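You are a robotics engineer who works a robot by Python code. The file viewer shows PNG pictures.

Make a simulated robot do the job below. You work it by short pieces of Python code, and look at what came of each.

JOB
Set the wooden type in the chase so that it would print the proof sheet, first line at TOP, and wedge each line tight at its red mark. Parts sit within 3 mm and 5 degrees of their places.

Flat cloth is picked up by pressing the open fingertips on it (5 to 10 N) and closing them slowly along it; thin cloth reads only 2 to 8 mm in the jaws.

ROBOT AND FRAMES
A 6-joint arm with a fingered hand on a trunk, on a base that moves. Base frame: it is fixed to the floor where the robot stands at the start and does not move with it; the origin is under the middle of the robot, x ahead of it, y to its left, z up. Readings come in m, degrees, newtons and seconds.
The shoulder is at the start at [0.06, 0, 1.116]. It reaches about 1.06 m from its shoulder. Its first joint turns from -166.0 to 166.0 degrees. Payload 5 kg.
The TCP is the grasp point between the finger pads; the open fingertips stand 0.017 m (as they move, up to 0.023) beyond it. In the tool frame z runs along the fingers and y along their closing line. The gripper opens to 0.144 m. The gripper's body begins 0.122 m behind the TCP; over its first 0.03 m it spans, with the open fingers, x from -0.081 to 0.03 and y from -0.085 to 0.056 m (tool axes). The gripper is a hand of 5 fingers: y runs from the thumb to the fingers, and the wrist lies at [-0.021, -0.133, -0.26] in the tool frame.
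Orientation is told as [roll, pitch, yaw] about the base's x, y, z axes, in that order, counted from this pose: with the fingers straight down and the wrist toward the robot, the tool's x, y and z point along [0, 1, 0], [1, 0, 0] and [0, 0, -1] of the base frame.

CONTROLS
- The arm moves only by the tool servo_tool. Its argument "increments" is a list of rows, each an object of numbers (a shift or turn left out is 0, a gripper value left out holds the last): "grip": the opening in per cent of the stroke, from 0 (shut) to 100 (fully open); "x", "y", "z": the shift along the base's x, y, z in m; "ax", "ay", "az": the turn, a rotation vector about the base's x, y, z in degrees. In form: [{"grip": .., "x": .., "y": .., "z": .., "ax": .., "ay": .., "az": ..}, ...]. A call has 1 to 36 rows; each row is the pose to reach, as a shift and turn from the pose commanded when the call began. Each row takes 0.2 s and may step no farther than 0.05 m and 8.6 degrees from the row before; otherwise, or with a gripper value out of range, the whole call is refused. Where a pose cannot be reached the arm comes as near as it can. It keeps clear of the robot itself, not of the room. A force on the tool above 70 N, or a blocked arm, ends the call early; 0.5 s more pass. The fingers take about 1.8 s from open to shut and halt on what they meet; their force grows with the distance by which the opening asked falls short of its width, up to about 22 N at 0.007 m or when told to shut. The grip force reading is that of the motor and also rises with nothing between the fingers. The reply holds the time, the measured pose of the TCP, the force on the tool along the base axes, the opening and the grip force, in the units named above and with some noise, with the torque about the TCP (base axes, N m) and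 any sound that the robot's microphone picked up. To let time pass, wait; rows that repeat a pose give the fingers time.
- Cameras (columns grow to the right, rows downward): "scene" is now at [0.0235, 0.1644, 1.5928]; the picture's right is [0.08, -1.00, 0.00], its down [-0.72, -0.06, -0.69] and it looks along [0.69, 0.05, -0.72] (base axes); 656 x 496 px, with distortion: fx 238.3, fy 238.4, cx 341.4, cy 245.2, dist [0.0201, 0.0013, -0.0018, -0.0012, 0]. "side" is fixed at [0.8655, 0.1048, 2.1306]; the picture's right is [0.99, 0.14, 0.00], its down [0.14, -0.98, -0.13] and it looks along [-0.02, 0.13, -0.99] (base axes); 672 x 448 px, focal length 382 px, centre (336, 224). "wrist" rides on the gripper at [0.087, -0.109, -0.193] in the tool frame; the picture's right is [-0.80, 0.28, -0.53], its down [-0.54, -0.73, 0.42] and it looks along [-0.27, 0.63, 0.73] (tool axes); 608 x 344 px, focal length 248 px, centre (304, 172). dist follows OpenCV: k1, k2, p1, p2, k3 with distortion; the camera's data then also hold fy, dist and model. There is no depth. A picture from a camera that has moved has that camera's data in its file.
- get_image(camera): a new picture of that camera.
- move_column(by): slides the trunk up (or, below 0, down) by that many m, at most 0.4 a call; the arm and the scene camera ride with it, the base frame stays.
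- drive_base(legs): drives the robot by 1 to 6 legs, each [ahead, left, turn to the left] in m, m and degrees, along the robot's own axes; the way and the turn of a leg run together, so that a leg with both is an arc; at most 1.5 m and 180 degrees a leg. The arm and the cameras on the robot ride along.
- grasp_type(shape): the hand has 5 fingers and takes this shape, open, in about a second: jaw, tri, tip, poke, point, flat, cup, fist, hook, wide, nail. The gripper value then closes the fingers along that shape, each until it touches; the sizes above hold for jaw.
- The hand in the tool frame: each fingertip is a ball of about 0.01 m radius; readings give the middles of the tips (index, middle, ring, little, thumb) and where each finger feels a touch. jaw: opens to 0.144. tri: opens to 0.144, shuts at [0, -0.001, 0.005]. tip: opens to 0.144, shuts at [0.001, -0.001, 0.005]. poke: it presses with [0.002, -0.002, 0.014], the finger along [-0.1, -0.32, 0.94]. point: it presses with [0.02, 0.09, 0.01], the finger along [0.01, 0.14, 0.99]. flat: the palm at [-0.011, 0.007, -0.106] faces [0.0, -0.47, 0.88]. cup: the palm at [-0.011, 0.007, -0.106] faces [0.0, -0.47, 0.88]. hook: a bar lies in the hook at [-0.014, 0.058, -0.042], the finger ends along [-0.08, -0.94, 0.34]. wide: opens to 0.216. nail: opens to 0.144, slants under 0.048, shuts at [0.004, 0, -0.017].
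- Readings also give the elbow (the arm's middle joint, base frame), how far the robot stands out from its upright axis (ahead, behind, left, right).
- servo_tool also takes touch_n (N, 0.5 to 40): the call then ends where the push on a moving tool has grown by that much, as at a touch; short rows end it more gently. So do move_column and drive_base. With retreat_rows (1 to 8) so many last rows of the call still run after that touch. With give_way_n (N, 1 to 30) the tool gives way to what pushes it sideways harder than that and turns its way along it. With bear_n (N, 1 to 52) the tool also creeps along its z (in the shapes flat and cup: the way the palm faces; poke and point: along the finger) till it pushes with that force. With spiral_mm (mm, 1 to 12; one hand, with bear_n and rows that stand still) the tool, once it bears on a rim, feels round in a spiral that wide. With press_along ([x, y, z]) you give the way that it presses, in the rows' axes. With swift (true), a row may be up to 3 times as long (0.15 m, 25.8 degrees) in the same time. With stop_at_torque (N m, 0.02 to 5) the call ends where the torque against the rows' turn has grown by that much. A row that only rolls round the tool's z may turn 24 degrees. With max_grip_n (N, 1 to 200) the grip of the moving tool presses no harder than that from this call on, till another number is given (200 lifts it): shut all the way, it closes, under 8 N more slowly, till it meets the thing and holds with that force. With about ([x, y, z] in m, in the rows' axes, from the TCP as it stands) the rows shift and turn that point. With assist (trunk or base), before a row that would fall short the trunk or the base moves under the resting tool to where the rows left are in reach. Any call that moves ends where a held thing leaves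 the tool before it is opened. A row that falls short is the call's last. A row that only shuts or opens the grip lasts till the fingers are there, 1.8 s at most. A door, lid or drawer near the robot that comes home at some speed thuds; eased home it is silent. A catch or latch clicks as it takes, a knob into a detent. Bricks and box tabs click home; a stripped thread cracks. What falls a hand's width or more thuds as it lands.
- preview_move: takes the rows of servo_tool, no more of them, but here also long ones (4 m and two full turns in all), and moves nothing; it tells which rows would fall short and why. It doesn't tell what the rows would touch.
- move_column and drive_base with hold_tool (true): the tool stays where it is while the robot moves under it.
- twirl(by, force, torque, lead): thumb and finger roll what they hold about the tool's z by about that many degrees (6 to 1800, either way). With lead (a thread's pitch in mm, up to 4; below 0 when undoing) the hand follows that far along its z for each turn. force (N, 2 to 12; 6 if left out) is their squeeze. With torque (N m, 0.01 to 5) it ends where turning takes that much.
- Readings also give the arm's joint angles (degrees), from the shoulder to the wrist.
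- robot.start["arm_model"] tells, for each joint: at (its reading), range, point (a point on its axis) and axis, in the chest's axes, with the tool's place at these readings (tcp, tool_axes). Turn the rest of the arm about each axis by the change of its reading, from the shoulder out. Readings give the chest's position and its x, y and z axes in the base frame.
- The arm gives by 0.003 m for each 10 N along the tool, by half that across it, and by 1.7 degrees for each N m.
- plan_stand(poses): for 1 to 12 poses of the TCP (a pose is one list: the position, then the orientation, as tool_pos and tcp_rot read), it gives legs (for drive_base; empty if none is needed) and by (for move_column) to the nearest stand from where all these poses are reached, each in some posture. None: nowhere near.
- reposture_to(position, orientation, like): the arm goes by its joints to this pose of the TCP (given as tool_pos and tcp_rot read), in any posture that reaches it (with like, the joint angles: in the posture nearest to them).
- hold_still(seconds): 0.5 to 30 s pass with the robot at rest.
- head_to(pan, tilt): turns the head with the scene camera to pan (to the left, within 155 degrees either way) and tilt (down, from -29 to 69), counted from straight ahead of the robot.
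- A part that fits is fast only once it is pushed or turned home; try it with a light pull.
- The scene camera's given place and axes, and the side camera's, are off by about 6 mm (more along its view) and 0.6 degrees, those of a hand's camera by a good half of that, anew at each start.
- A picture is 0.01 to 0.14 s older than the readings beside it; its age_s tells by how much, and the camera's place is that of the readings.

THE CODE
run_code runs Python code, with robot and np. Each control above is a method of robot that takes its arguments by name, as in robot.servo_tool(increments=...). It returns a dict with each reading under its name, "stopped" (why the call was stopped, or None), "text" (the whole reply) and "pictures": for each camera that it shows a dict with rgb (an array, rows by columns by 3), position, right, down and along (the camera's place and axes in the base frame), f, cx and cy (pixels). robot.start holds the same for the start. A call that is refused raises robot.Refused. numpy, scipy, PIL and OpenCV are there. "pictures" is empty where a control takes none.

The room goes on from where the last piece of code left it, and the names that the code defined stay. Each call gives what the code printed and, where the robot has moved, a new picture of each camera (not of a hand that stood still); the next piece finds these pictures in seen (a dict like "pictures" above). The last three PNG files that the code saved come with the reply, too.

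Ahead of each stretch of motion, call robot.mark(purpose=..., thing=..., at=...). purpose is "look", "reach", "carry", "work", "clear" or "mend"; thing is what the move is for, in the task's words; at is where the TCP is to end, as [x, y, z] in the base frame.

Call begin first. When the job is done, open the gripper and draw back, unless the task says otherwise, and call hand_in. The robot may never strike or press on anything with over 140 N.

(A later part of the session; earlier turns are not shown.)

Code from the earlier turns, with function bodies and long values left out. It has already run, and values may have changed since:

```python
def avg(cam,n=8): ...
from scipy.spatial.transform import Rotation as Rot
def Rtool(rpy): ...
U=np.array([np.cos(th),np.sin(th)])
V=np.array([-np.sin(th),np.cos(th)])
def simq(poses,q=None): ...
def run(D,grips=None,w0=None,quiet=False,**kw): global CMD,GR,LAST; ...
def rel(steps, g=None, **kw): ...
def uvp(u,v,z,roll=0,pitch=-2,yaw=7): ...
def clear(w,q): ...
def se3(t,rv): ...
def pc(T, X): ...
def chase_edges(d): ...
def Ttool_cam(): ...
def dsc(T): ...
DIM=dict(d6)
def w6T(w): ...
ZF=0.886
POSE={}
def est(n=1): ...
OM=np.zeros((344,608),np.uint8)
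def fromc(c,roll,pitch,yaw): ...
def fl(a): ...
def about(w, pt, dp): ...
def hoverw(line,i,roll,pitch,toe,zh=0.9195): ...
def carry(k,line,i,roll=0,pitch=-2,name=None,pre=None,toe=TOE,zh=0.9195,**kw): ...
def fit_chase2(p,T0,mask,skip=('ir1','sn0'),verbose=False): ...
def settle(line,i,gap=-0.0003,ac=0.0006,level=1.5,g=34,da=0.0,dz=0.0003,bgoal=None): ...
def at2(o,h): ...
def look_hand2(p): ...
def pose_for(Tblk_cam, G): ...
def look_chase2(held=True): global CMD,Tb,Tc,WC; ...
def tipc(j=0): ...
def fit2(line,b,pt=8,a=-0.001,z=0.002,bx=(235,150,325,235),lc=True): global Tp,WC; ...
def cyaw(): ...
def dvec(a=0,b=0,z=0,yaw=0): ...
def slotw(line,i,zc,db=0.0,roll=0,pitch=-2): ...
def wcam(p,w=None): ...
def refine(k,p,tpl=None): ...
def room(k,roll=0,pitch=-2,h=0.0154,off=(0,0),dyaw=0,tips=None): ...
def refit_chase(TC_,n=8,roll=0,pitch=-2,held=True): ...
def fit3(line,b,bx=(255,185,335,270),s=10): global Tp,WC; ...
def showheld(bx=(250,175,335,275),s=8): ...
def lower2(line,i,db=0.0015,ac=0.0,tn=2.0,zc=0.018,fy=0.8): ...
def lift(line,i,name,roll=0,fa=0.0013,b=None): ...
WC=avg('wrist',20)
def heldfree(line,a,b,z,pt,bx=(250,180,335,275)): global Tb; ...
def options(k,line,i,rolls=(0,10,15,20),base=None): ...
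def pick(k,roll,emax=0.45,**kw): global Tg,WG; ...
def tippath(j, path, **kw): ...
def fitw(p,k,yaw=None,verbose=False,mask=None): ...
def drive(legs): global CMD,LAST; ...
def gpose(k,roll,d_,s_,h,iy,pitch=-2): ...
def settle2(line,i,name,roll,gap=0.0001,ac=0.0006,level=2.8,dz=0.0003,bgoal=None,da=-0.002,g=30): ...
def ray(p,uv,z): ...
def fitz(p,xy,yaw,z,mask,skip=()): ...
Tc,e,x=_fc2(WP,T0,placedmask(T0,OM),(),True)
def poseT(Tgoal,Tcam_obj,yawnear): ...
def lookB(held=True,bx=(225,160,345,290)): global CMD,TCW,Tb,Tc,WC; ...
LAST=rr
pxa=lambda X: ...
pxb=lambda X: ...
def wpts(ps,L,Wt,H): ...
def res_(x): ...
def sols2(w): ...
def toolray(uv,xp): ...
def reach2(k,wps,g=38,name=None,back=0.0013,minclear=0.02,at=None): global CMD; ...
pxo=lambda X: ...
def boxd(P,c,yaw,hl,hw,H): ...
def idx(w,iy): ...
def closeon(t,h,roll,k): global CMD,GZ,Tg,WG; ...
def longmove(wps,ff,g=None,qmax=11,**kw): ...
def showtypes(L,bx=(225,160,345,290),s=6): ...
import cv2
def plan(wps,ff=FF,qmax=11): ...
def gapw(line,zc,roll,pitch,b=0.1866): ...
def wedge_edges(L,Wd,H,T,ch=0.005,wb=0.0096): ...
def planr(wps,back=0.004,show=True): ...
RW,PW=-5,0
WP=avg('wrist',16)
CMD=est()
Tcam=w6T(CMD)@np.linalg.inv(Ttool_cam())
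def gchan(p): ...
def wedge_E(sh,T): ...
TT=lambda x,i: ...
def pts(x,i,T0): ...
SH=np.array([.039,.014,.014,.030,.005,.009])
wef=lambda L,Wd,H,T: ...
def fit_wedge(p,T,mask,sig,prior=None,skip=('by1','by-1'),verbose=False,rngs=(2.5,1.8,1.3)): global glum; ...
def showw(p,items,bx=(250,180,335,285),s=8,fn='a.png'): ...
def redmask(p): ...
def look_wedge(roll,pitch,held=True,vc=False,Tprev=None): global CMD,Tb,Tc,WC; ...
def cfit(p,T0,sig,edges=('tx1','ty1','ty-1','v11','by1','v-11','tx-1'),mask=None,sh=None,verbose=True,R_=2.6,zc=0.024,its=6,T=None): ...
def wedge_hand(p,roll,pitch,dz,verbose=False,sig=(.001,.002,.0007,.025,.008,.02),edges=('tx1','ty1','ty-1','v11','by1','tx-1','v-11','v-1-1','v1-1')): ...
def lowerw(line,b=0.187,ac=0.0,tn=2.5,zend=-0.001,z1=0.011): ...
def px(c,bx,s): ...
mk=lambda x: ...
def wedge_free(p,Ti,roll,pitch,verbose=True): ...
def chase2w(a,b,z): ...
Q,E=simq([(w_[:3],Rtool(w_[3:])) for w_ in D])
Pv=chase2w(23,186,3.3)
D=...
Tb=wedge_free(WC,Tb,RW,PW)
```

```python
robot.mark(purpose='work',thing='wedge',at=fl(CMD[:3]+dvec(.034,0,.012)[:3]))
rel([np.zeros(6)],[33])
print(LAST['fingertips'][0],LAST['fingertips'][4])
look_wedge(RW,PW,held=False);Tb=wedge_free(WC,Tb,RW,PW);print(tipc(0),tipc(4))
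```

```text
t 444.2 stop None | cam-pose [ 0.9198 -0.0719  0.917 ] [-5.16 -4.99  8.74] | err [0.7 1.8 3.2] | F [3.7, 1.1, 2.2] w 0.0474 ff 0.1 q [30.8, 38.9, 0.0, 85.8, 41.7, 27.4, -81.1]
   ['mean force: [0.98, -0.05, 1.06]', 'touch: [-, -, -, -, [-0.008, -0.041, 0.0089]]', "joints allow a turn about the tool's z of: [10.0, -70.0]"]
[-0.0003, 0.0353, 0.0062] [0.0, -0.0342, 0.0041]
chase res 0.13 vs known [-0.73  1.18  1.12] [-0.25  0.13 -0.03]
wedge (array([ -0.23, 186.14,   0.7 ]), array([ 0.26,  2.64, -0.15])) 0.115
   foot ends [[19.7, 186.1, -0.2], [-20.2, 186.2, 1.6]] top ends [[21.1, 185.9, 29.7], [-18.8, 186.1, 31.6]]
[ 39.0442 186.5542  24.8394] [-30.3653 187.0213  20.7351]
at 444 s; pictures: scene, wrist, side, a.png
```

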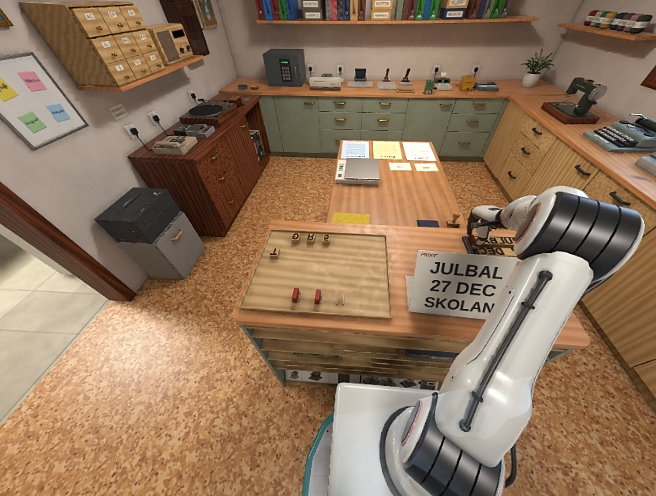

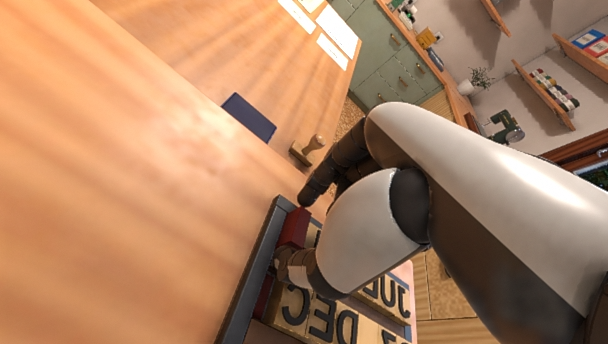

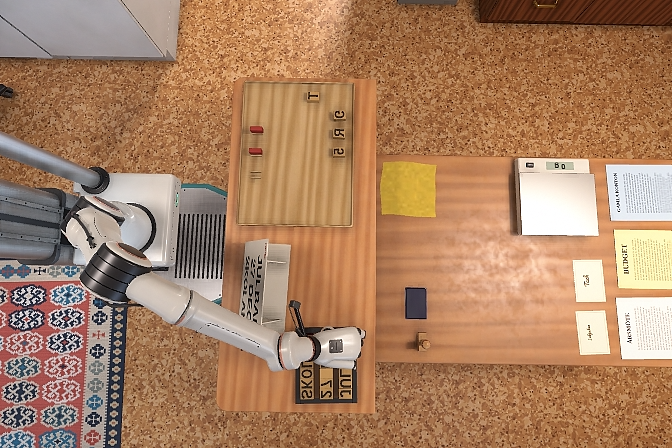

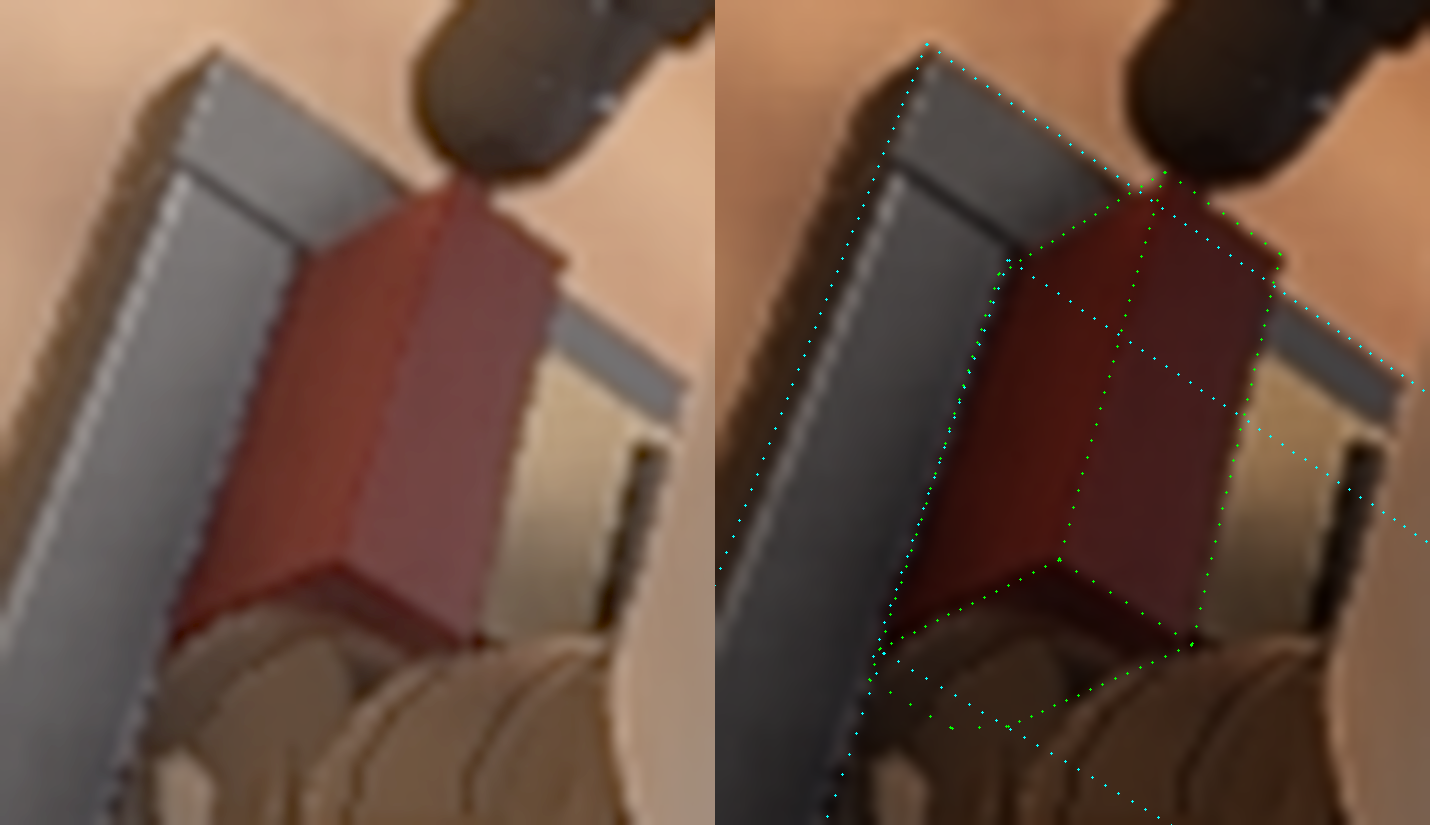

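```python
tippath(4,[(-29,187,23.5,0),(-28.5,187,33,1),(-24,186.8,44,3),(-11,186.6,49.5,4.5),(1,186.4,49.5,5),(2.5,186.3,47,5)],thing='wedge',purpose='work')
look_wedge(RW,PW,held=False);print(tipc(0),tipc(4))
Tw0=Tc@se3([0,0.1862,0.0005],[0,0,0])
showw(WC,[(Tw0,wedge_E(SH,Tw0),(0,255,0)),(Tc,chase_edges(DIM),(0,255,255))],(235,215,320,310),8)
```

```text
ik 0.0000 (np.float64(0.06677858170485584), 'arm4')
t 445.8 stop None | cam-pose [ 0.9519 -0.0679  0.9387] [-5.14  0.15  8.66] | err [-1.1  0.  -1.3] | F [-0.1, -0.4, -0.1] w 0.0474 ff 0.0 q [28.2, 43.7, 0.0, 72.1, 17.3, 37.3, -60.3]
   ["joints allow a turn about the tool's z of: [10.0, -40.0]"]
chase res 0.17 vs known [0.02 0.52 0.42] [-0.22  0.2  -0.29]
[ 70.2413 186.6779  44.9267] [  0.2403 186.817   46.4052]
at 446 s; pictures: scene, wrist, side, a.png
```

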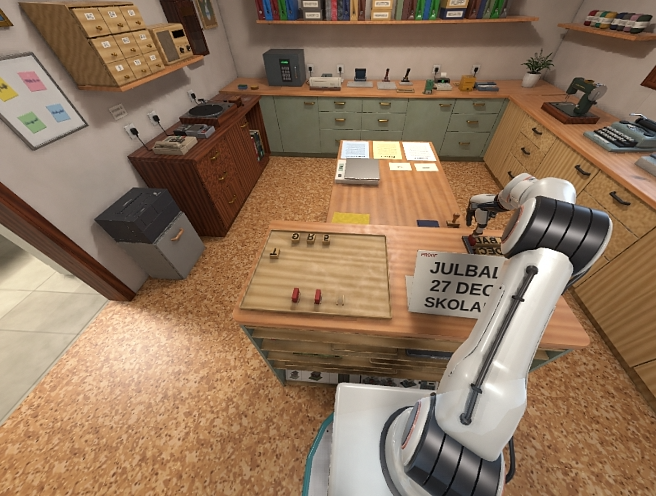

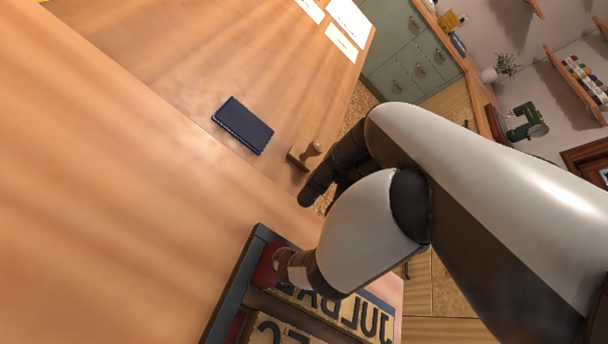

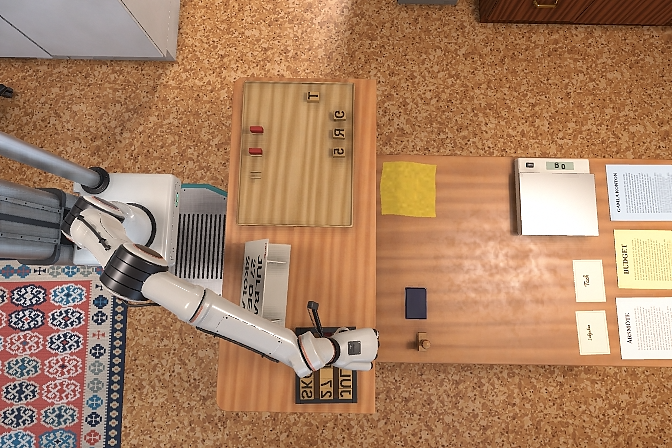

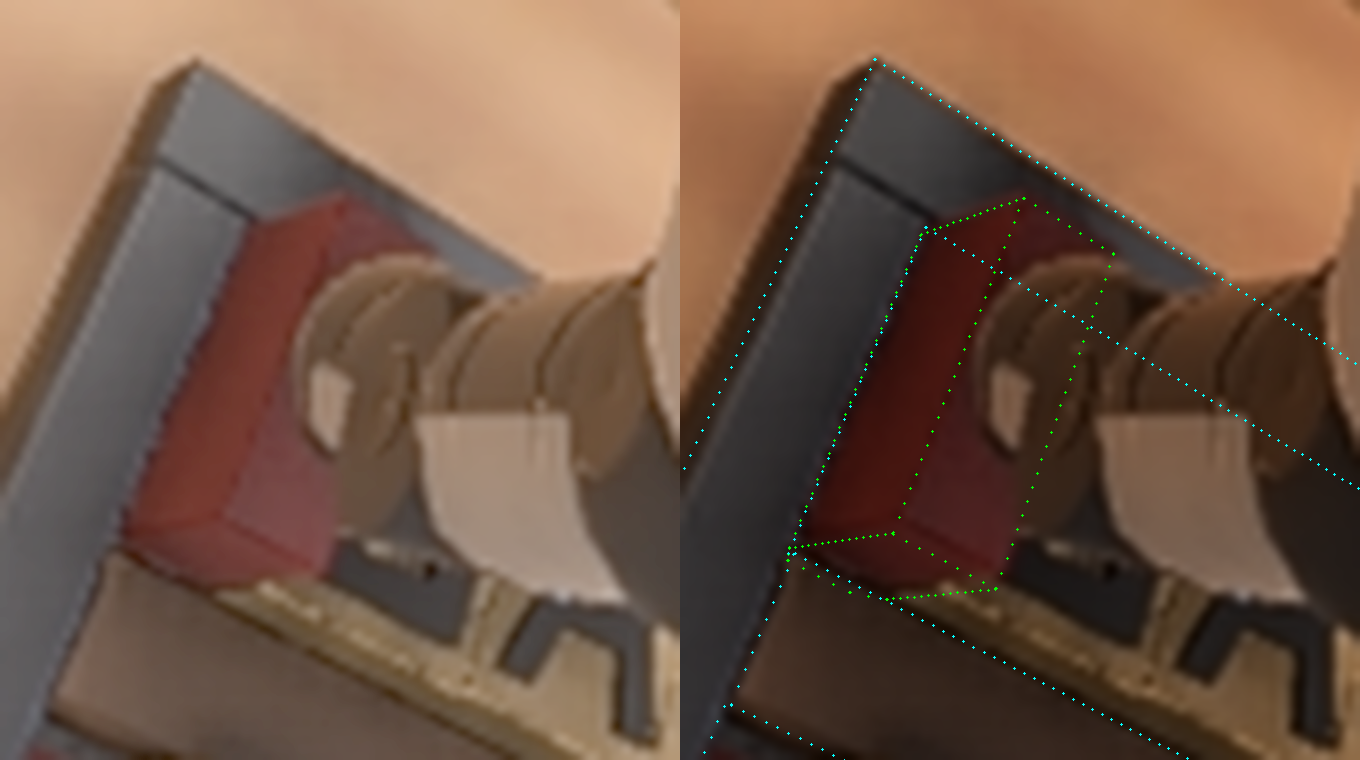

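```python
WB=WC;TcB=Tc.copy()
rel([dvec(.0015,-.0003,-z) for z in(.002,.0045,.007,.0095,.012,.0145,.017,.019,.019)],None,touch_n=24)
print(LAST['wrist_torque'],LAST['fingertips'][4])
CM_=CMD.copy();look_wedge(RW,PW,held=False);print(tipc(0),tipc(4))
Tw0=Tc@se3([0.0005,0.1862,-0.001],[0,0,0])
showw(WC,[(Tw0,wedge_E(SH,Tw0),(0,255,0)),(Tc,chase_edges(DIM),(0,255,255))],(235,215,320,310),8)
```

```text
t 448.4 stop stopped in row 9: the force on the tool changed by as much as was asked; the commanded pose now lies on the row's line, as far along as the tool got | cam-pose [ 0.9543 -0.0686  0.9334] [-5.14  1.4   8.46] | err [ 0.3 -0.6 13.7] | F [-0.4, -0.2, 4.3] w 0.0462 ff 0.0 q [27.9, 45.1, 0.0, 70.0, 14.2, 38.7, -58.0]
   ['touch: [-, -, -, -, [0.0056, -0.0397, 0.0184]]', "joints allow a turn about the tool's z of: [10.0, -40.0]", 'heard: snap', "stopped in row 9: the force on the tool changed by as much as was asked; the commanded pose now lies on the row's line, as far along as the tool got"]
[-0.01, 0.16, -0.03] [-0.0001, -0.0351, 0.0042]
chase res 0.16 vs known [0.19 1.15 0.04] [-0.2   0.22 -0.28]
[ 72.2119 184.6776  38.7662] [  2.2589 185.1104  41.7229]
at 448 s; pictures: scene, wrist, side, a.png
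```

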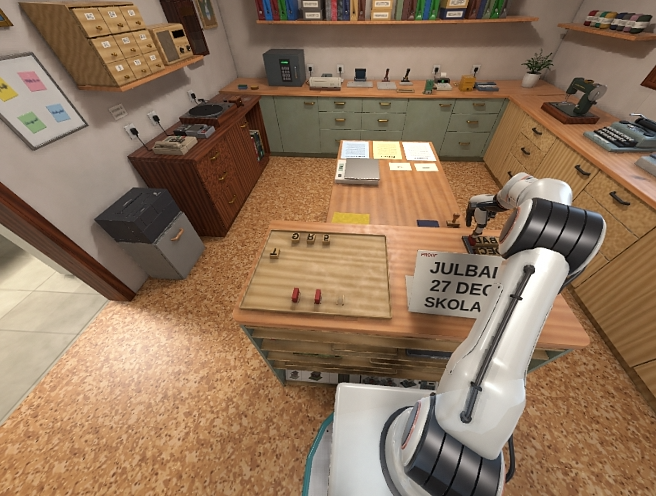

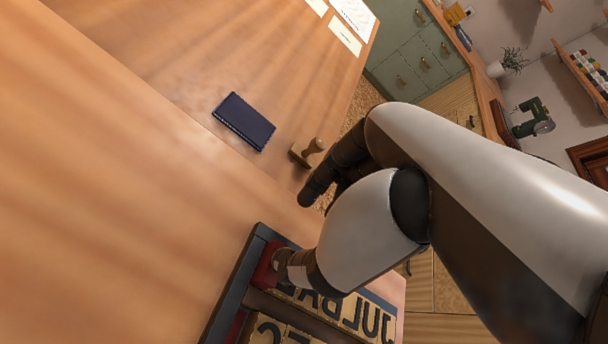

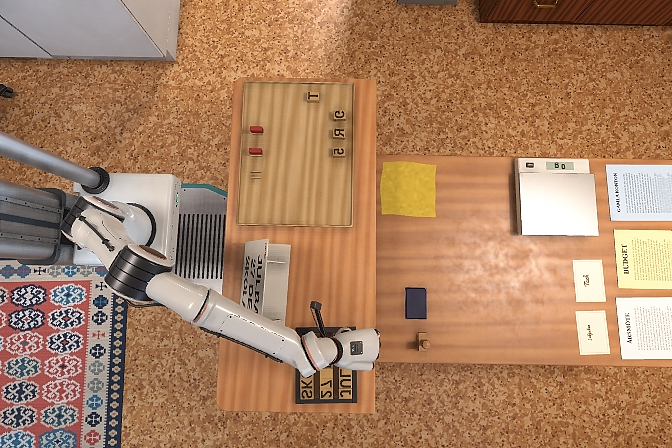

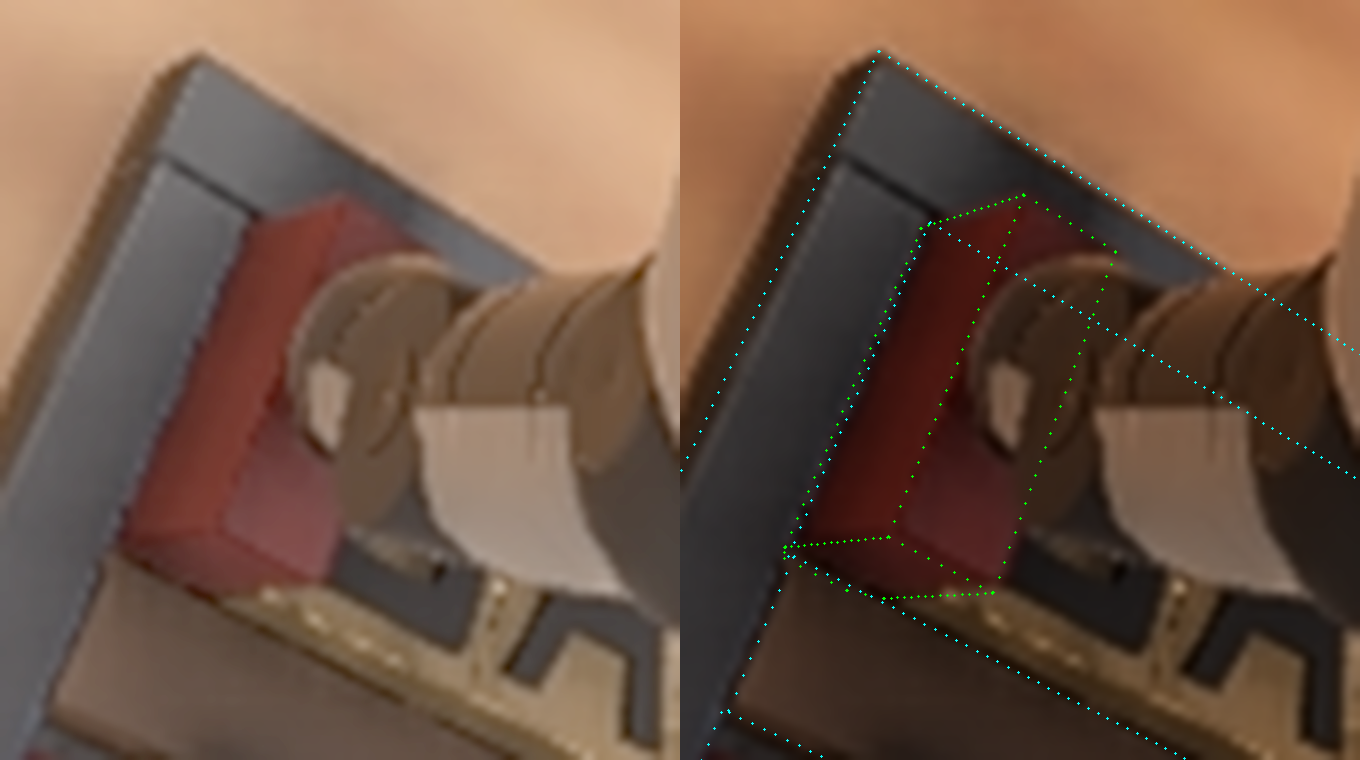

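```python
def corners(sh,T,names):
    L,W,H=sh[0],sh[1],sh[3];d={'lf':(L/2,W/2,H),'rf':(L/2,-W/2,H),'ln':(-L/2,W/2,H),'rn':(-L/2,-W/2,H)}
    return pc(T,np.array([d[n] for n in names]))
WS=avg('wrist',40)
thm=np.zeros((344,608),np.uint8)
poly=(np.array([(280,400),(290,320),(330,265),(400,245),(470,270),(680,250),(680,700),(430,600),(345,545),(325,470)])/8+[235,215]-.5)
cv2.fillPoly(thm,[np.round(poly).astype(np.int32)],1)
for p_,Tc_ in((WB,TcB),(WS,Tc)):
  for L_ in(.038,.0385,.039,.040):
    sh=SH.copy();sh[0]=L_
    T0=Tc_@se3([0.001,0.1864,-0.001],[0,0,0])
    T,e=cfit(p_,T0,(.003,.0002,.003,.01,.05,.01),edges=('tx1','ty1','ty-1','v11','tx-1','v-11'),sh=sh,mask=thm,R_=1.8,its=8,verbose=False)
    print(L_,dsc(np.linalg.inv(Tc_)@T),round(e,3))
sh[0]=.0385;T,e=cfit(WS,T0,(.003,.0002,.003,.01,.05,.01),edges=('tx1','ty1','ty-1','v11','tx-1','v-11'),sh=sh,mask=thm,R_=1.8,its=8)
showw(WS,[(T,wedge_E(sh,T),(0,255,0)),(Tc,chase_edges(DIM),(0,255,255))],(240,230,300,300),12)
```

```text
0.038 (array([  1.65, 186.45,   1.33]), array([ 0.14, -0.59,  0.18])) 0.085
0.0385 (array([  0.94, 186.44,   1.15]), array([0.15, 0.89, 0.18])) 0.072
0.039 (array([  0.99, 186.45,   1.46]), array([ 0.12, -0.39,  0.31])) 0.119
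0.04 (array([  0.92, 186.46,   1.78]), array([ 0.11, -1.93,  0.24])) 0.122
0.038 (array([  1.39, 186.47,   0.78]), array([ 0.09, -1.56,  0.25])) 0.105
0.0385 (array([  0.8 , 186.45,   0.49]), array([ 0.11, -0.19,  0.22])) 0.099
0.039 (array([  0.32, 186.44,   0.17]), array([0.15, 1.01, 0.09])) 0.091
0.04 (array([ -0.57, 186.43,  -0.43]), array([ 0.22,  3.21, -0.23])) 0.129
{'tx1': (11, -0.02), 'ty1': (21, -0.11), 'v11': (20, 0.06), 'tx-1': (11, -0.07), 'ty-1': (2, 0.06), 'v-11': (16, -0.3)}
at 448 s; pictures: a.png
```

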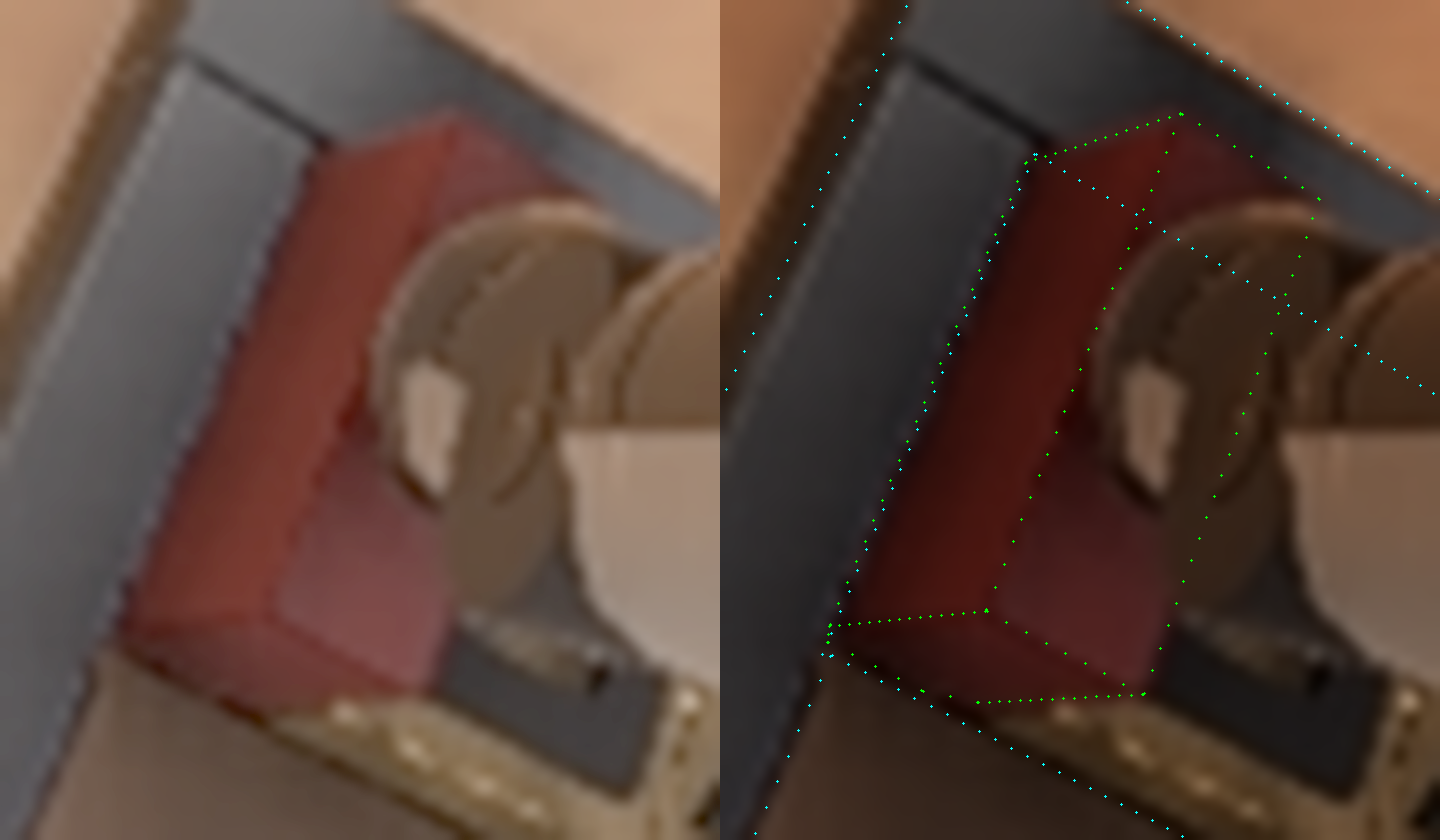

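```python
def tippath2(j,path,grips=None,**kw):
    t0=tipc(j);pw_=CMD[:3]+Rtool(CMD[3:])@np.array(LAST['fingertips'][j])
    D=np.array([about(CMD,pw_,p_[3])+dvec(*((np.array(p_[:3])-t0)/1e3)) for p_ in path])
    Q,E=simq([(w_[:3],Rtool(w_[3:])) for w_ in D]);cl=min(clear(w_,q) for w_,q in zip(D,Q));print('ik %.4f'%E.max(),cl)
    assert E.max()<0.002 and cl[0]>0.02
    robot.mark(purpose=kw.pop('purpose','work'),thing=kw.pop('thing','wedge'),at=fl(D[-1][:3]))
    return run(D,grips,**kw)
WEDGED=[0]
tippath2(4,[(1.5,186,49,0),(-10,187,51,0),(-26,187.5,48,0),(-31.5,187.6,40,0),(-32,187.6,31,0),(-32,187.6,27.5,0)],[33,33,32,31,31,31])
look_wedge(RW,PW,held=False);print(tipc(0),tipc(4))
SH[0]=0.0386
Tw0=Tc@se3([0.0008,0.1864,0.0004],[0,0,0])
showw(WC,[(Tw0,wedge_E(SH,Tw0),(0,255,0)),(Tc,chase_edges(DIM),(0,255,255))],(255,185,330,275),9)
```

```text
ik 0.0001 (np.float64(0.09495495417916394), 'arm4')
t 449.9 stop None | cam-pose [ 0.9194 -0.0722  0.9172] [-5.17  0.99  8.48] | err [-1.2 -0.7 -1.5] | F [-0.1, -0.2, -0.2] w 0.0438 ff 0.1 q [29.4, 40.8, 0.0, 80.0, 21.8, 33.2, -64.2]
   ["joints allow a turn about the tool's z of: [10.0, -60.0]"]
chase res 0.14 vs known [-0.49  1.08  0.26] [-0.12  0.2  -0.18]
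[ 35.754  187.6063  22.6908] [-31.6172 187.5582  25.2463]
at 450 s; pictures: scene, wrist, side, a.png
```

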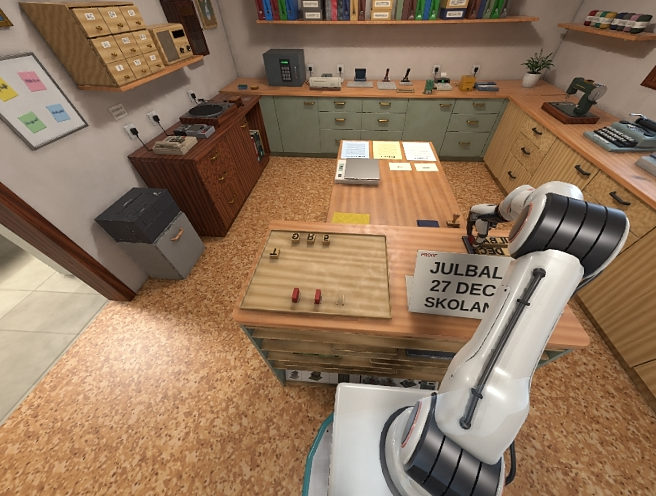

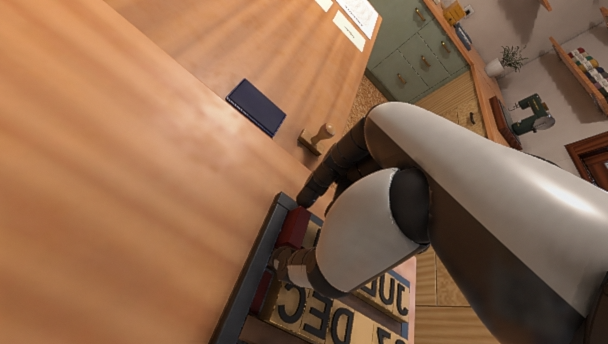

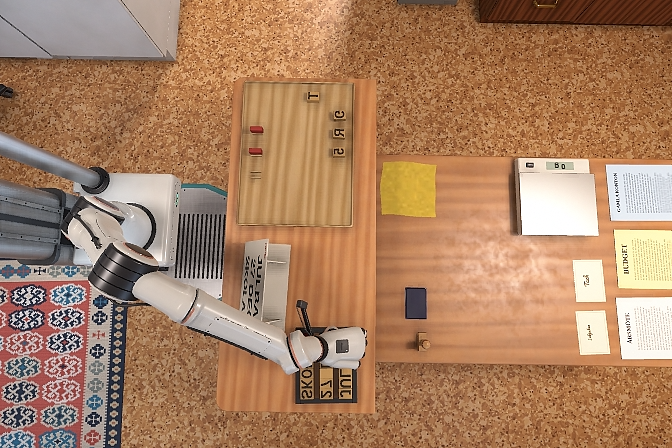

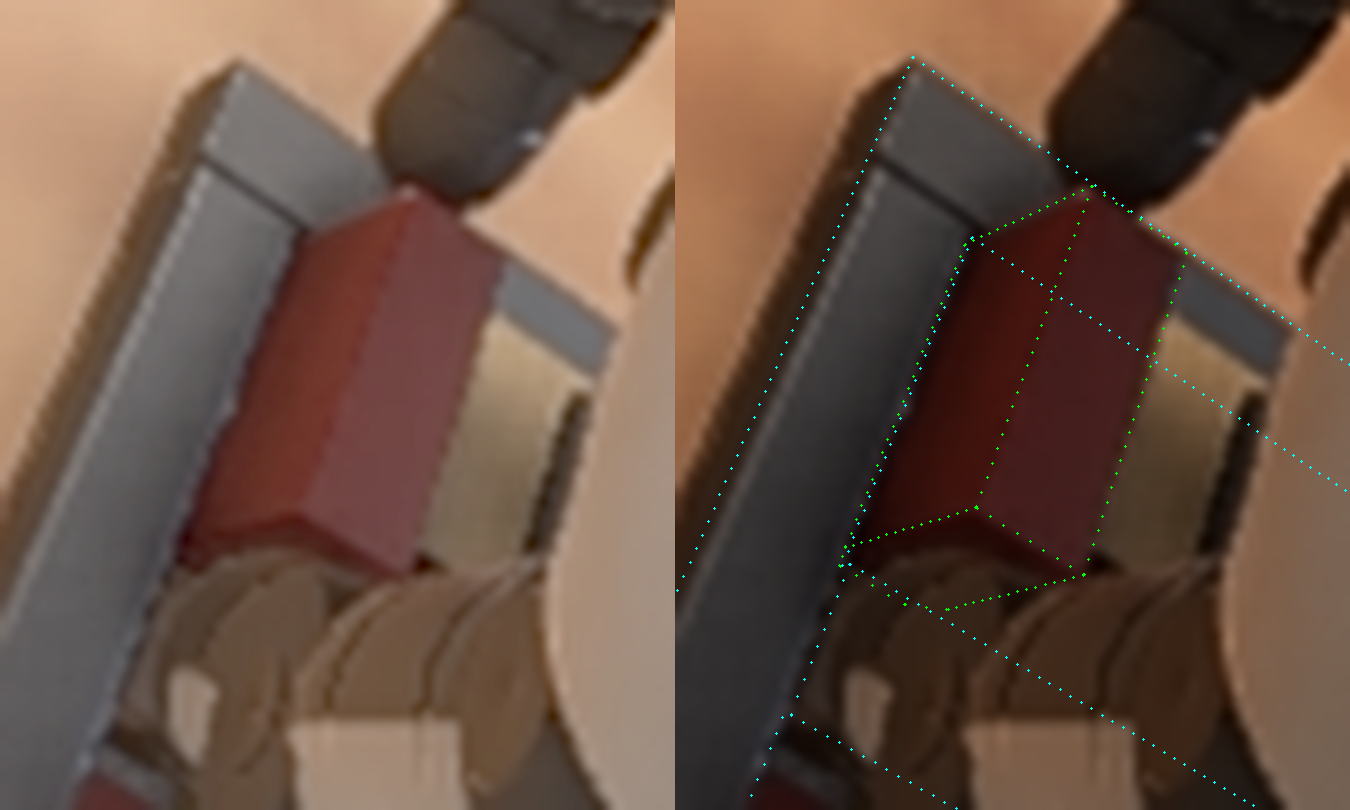

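```python
rel([dvec(-.001,-.0005,0)],[0],max_grip_n=8)
F0=np.array(LAST['contact_force'])
rel([dvec(0,0,z) for z in(.001,.002,.003,.004,.004,.004)],None,touch_n=2.8)
look_wedge(RW,PW,held=False);print(tipc(0),tipc(4))
Tw0=Tc@se3([0.0008,0.1864,0.0004],[0,0,0])
T,e=cfit(WC,Tw0,(.003,.0002,.003,.01,.02,.01),edges=('tx1','ty1','ty-1','v11','tx-1','v-11'),R_=1.8,its=8,verbose=False);print(dsc(np.linalg.inv(Tc)@T),e)
showw(WC,[(Tw0,wedge_E(SH,Tw0),(0,255,0)),(Tc,chase_edges(DIM),(0,255,255))],(255,185,330,275),9)
```

```text
t 450.6 stop None | cam-pose [ 0.9197 -0.0725  0.9173] [-5.19  0.96  8.5 ] | err [1.2 0.2 0. ] | F [0.9, 0.2, 0.1] w 0.0363 ff 7.2 q [29.5, 40.8, 0.0, 79.9, 21.8, 33.2, -64.3]
   ['touch: [[0.0004, 0.02, 0.0053], -, -, -, [0.0004, -0.0208, 0.0037]]', "joints allow a turn about the tool's z of: [10.0, -60.0]"]
t 451.9 stop stopped in row 4: the force on the tool changed by as much as was asked; the commanded pose now lies on the row's line, as far along as the tool got | cam-pose [ 0.9196 -0.0721  0.9172] [-5.21  0.94  8.48] | err [ 1.1  0.6 -4. ] | F [0.3, 0.2, -0.8] w 0.0348 ff 8.2 q [29.4, 40.7, 0.0, 80.1, 21.8, 33.1, -64.2]
   ['touch: [[0.0002, 0.0188, 0.0068], -, -, -, [-0.0001, -0.0195, 0.0041]]', "joints allow a turn about the tool's z of: [10.0, -60.0]", "stopped in row 4: the force on the tool changed by as much as was asked; the commanded pose now lies on the row's line, as far along as the tool got"]
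chase res 0.14 vs known [-0.28  0.74 -0.13] [-0.14  0.2  -0.28]
[ 30.0324 187.2195  22.9916] [-26.8407 187.8634  25.3971]
(array([  0.42, 186.37,  -0.33]), array([ 0.07,  1.71, -0.23])) 0.20802465855913602
at 452 s; pictures: scene, wrist, side, a.png
```

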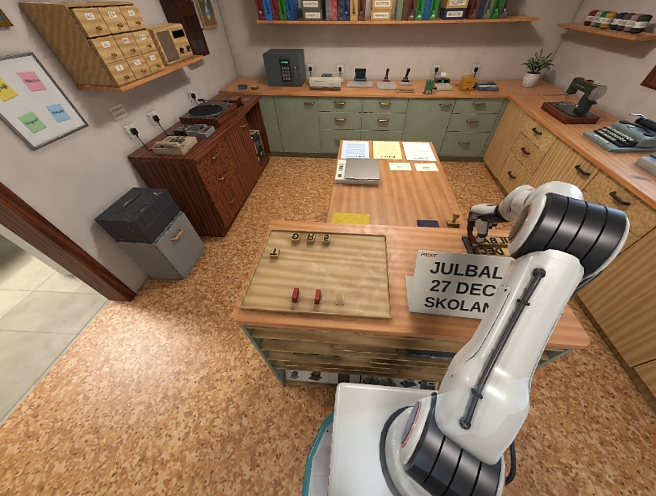

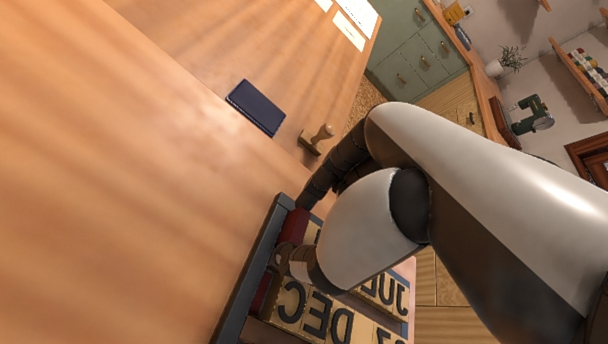

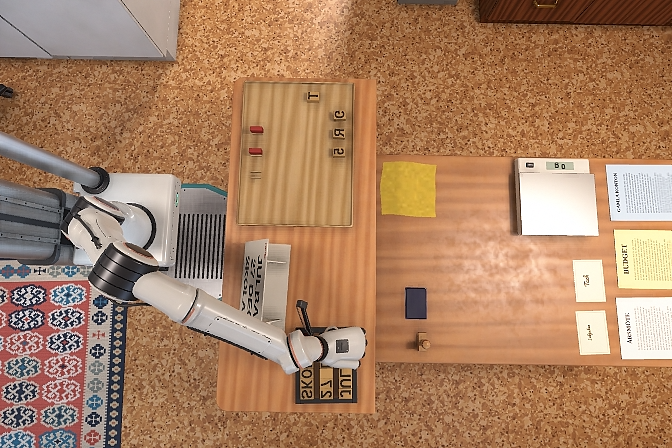

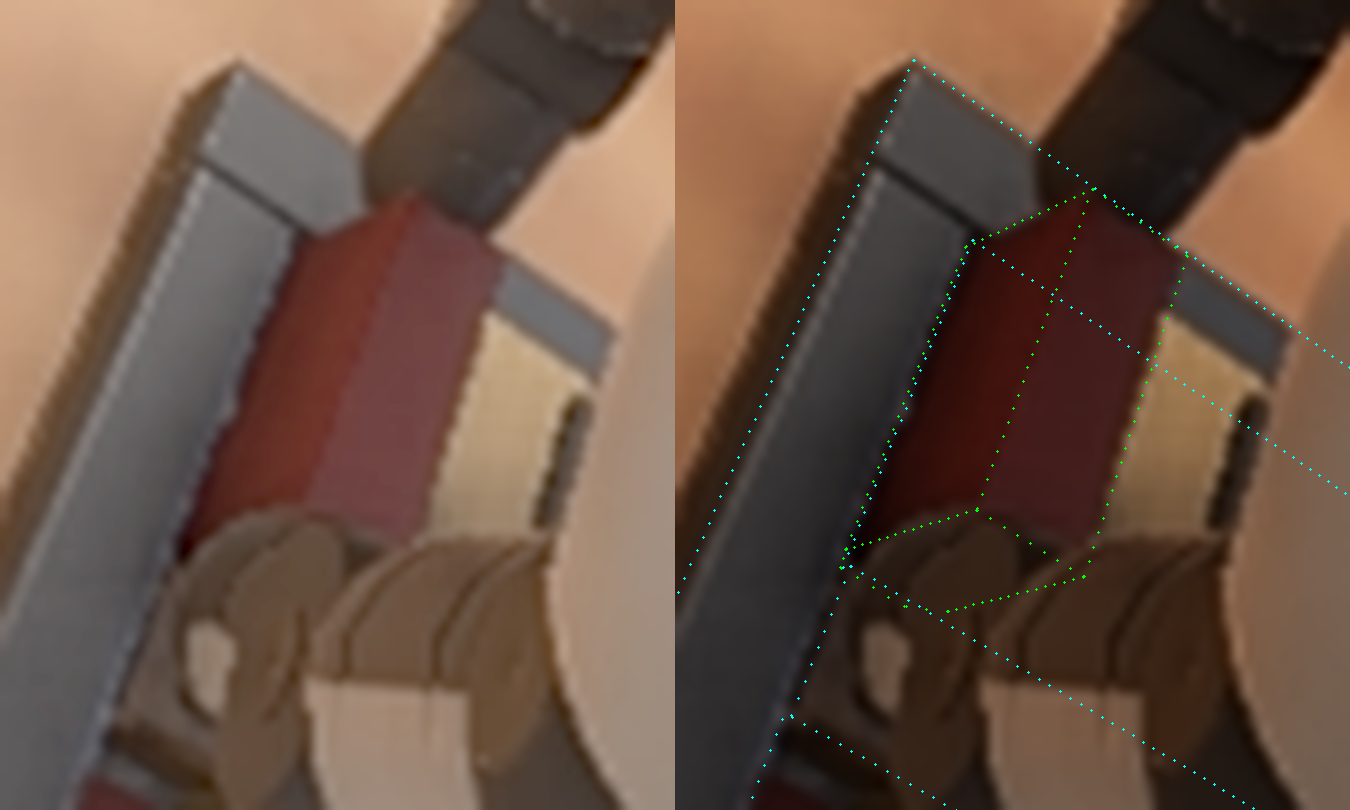

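```python
RW,PW=5,-3
w=fromc(np.r_[POSE['W2'][:2],0.942],RW,PW,POSE['W2'][2])
wps=[CMD+dvec(0,0.002,.028),uvp(.905,-.07,.968,-4,1.5,8.4),uvp(.885,.08,.98,-3,2,8),uvp(.80,.27,.98,-2,2,7),w+np.r_[0.055*U-0.02*V,0.024,-2,2,0],w]
planr(wps,back=0)
for z in(0.9105,):
    w_=fromc(np.r_[POSE['W2'][:2],z],RW,PW,POSE['W2'][2]);print(sols2(w_))
for z in(0.911,0.936):
  for r_ in (5,8,10):
    w_=gapw(1,z,r_,PW);print(r_,[(np.round(q),clear(w_,q)) for q in sols2(w_)])
```

```text
[ 0.904 -0.183  0.929] [-5.  1.  8.] [ 29  40  80  21  34 -64] 0.0000 0.098 arm4
[ 0.904 -0.167  0.954] [-5.  1.  8.] [ 28  37  81  18  36 -60] 0.0000 0.111 cam
[ 0.905 -0.123  0.962] [-5.  1.  8.] [ 25  34  85  16  34 -54] 0.0000 0.117 cam
[ 0.905 -0.078  0.967] [-4.  1.  8.] [ 21  31  88  13  32 -48] 0.0000 0.120 cam
[ 0.903 -0.034  0.972] [-4.  2.  8.] [ 17  28  92  10  30 -41] 0.0000 0.121 cam
[0.898 0.01  0.976] [-3.  2.  8.] [ 13  26  95   6  29 -33] 0.0000 0.120 arm4
[0.891 0.055 0.979] [-3.  2.  8.] [  9  23  98   1  28 -24] 0.0000 0.116 arm4
[0.881 0.098 0.98 ] [-3.  2.  8.] [  4  21 101  -5  26 -14] 0.0000 0.108 arm4
[0.868 0.141 0.98 ] [-3.  2.  8.] [  0  19 104 -12  25  -4] 0.0000 0.101 arm4
[0.851 0.183 0.98 ] [-3.  2.  7.] [ -5  17 107 -19  25   8] 0.0000 0.105 arm4
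[0.831 0.223 0.98 ] [-2.  2.  7.] [-10  15 110 -27  26  19] 0.0000 0.118 arm4
[0.808 0.261 0.98 ] [-2.  2.  7.] [-15  13 113 -34  27  29] 0.0000 0.131 hand
[0.778 0.295 0.979] [-1.  2.  7.] [-20  10 117 -39  27  39] 0.0000 0.146 hand
[0.745 0.325 0.978] [-0.  1.  7.] [-25   7 121 -45  27  49] 0.0000 0.155 fing
[0.709 0.352 0.975] [1. 0. 7.] [-30   3 126 -52  27  60] 0.0000 0.169 fing
[0.671 0.375 0.972] [ 3. -1.  7.] [-35   0 131 -59  28  72] 0.0000 0.187 fing
[0.634 0.391 0.962] [ 4. -2.  7.] [-40  -3 136 -68  29  86] 0.0000 0.202 fing
[0.612 0.399 0.95 ] [ 5. -3.  7.] [-44  -3 140 -75  29  96] 0.0000 0.210 fing
[0.605 0.4   0.946] [ 5. -3.  7.] [-45  -4 141 -78  30 100] 0.0000 0.212 fing
[array([-44.9653,   0.8992, 141.8826, -88.8334,  28.0585, 112.8862])]
5 [(array([ 38.,  36.,  90.,  42.,  41., -88.]), (np.float64(0.030832193729398612), 'arm4'))]
8 [(array([ 39.,  38.,  87.,  41.,  45., -88.]), (np.float64(0.03463082813572508), 'arm4'))]
10 [(array([ 39.,  39.,  86.,  41.,  48., -88.]), (np.float64(0.03766775846662888), 'arm4'))]
5 [(array([ 38.,  34.,  89.,  39.,  43., -85.]), (np.float64(0.045885417859390674), 'arm4'))]
8 [(array([ 39.,  36.,  87.,  38.,  47., -85.]), (np.float64(0.04851164335188982), 'arm4'))]
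10 [(array([ 39.,  37.,  85.,  38.,  50., -86.]), (np.float64(0.05064978296058643), 'arm4'))]
at 452 s; pictures: none, as the robot has not moved
```

```python
RW,PW=6,-3
robot.mark(purpose='clear',thing='wedge',at=fl(CMD[:3]))
rel([dvec(.0005,.0005,0)],[31])
w=fromc(np.r_[POSE['W2'][:2],0.942],RW,PW,POSE['W2'][2])
wps=[CMD+dvec(0,0.002,.028),uvp(.905,-.07,.968,-4,1.5,8.4),uvp(.885,.08,.98,-3,2,8),uvp(.80,.27,.98,-2,2,7),w+np.r_[0.055*U-0.02*V,0.024,-2,2,0],w]
reach2('W2',wps,g=35,name='wedge',back=0,at=fl(np.r_[POSE['W2'][:2],.916]))
def look_wtray(k):
    global WP,CMD,Tcam
    WP=avg('wrist',20);CMD=est();Tcam=w6T(CMD)@np.linalg.inv(Ttool_cam())
    T0=np.linalg.inv(Tcam)@se3(np.r_[POSE[k][:2],ZF+.0005],[0,0,np.radians(POSE[k][2])])
    T,e=cfit(WP,T0,(.004,.004,.0001,.003,.003,.02),edges=('tx1','ty1','ty-1','v11','v1-1'),mask=OM,R_=3.5,its=8,verbose=False)
    T,e=cfit(WP,T0,(.004,.004,.0001,.003,.003,.02),edges=('tx1','ty1','ty-1','v11','v1-1','tx-1','v-11'),mask=OM,R_=2,its=6,T=T)
    Tw=Tcam@T;new=np.r_[Tw[:2,3],Rot.from_matrix(Tw[:3,:3]).as_euler('xyz',degrees=True)[2]];print(k,new,np.round((new-POSE[k])*[1e3,1e3,1],1),e)
    showw(WP,[(T,wedge_E(SH,T),(0,255,0))],(255,190,330,280),9);return new
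new=look_wtray('W2');print(LAST['fingertips'][0],LAST['fingertips'][4])
```

```text
t 453.4 stop None | cam-pose [ 0.9194 -0.072   0.9173] [-5.19  0.97  8.49] | err [-0.6 -0.5  0.1] | F [0.3, -0.5, 0.1] w 0.0446 ff 0.0 q [29.4, 40.8, 0.0, 80.0, 21.8, 33.2, -64.2]
   ["joints allow a turn about the tool's z of: [10.0, -60.0]"]
rows 20 ikerr 0.0000 clear 0.098 arm4 qend [-44.  -4. 141. -78.  28. 101.] min|q6| 25.0
t 457.9 stop None | cam-pose [0.5527 0.4727 0.9482] [ 5.9  -2.97  6.8 ] | err [1.3 1.9 1.9] | F [0.1, -0.4, -0.8] w 0.0506 ff 0.0 q [-43.8, -3.8, 0.0, 140.8, -77.4, 27.9, 100.0]
   ["joints allow a turn about the tool's z of: [180.0, -20.0]"]
   real-wanted [ 2.1  1.9  1.3 -0.1  0.  -0. ]
{'tx1': (11, -0.02), 'ty1': (15, 0.43), 'v11': (20, -0.05), 'ty-1': (23, -0.0), 'v-11': (3, -0.27)}
W2 [0.5495 0.4711 7.2134] [-1.4 -0.3  0.4] 0.07768166889736616
[0.0004, 0.0349, 0.0056] [0.0005, -0.0356, 0.0041]
at 458 s; pictures: scene, wrist, side, a.png
```

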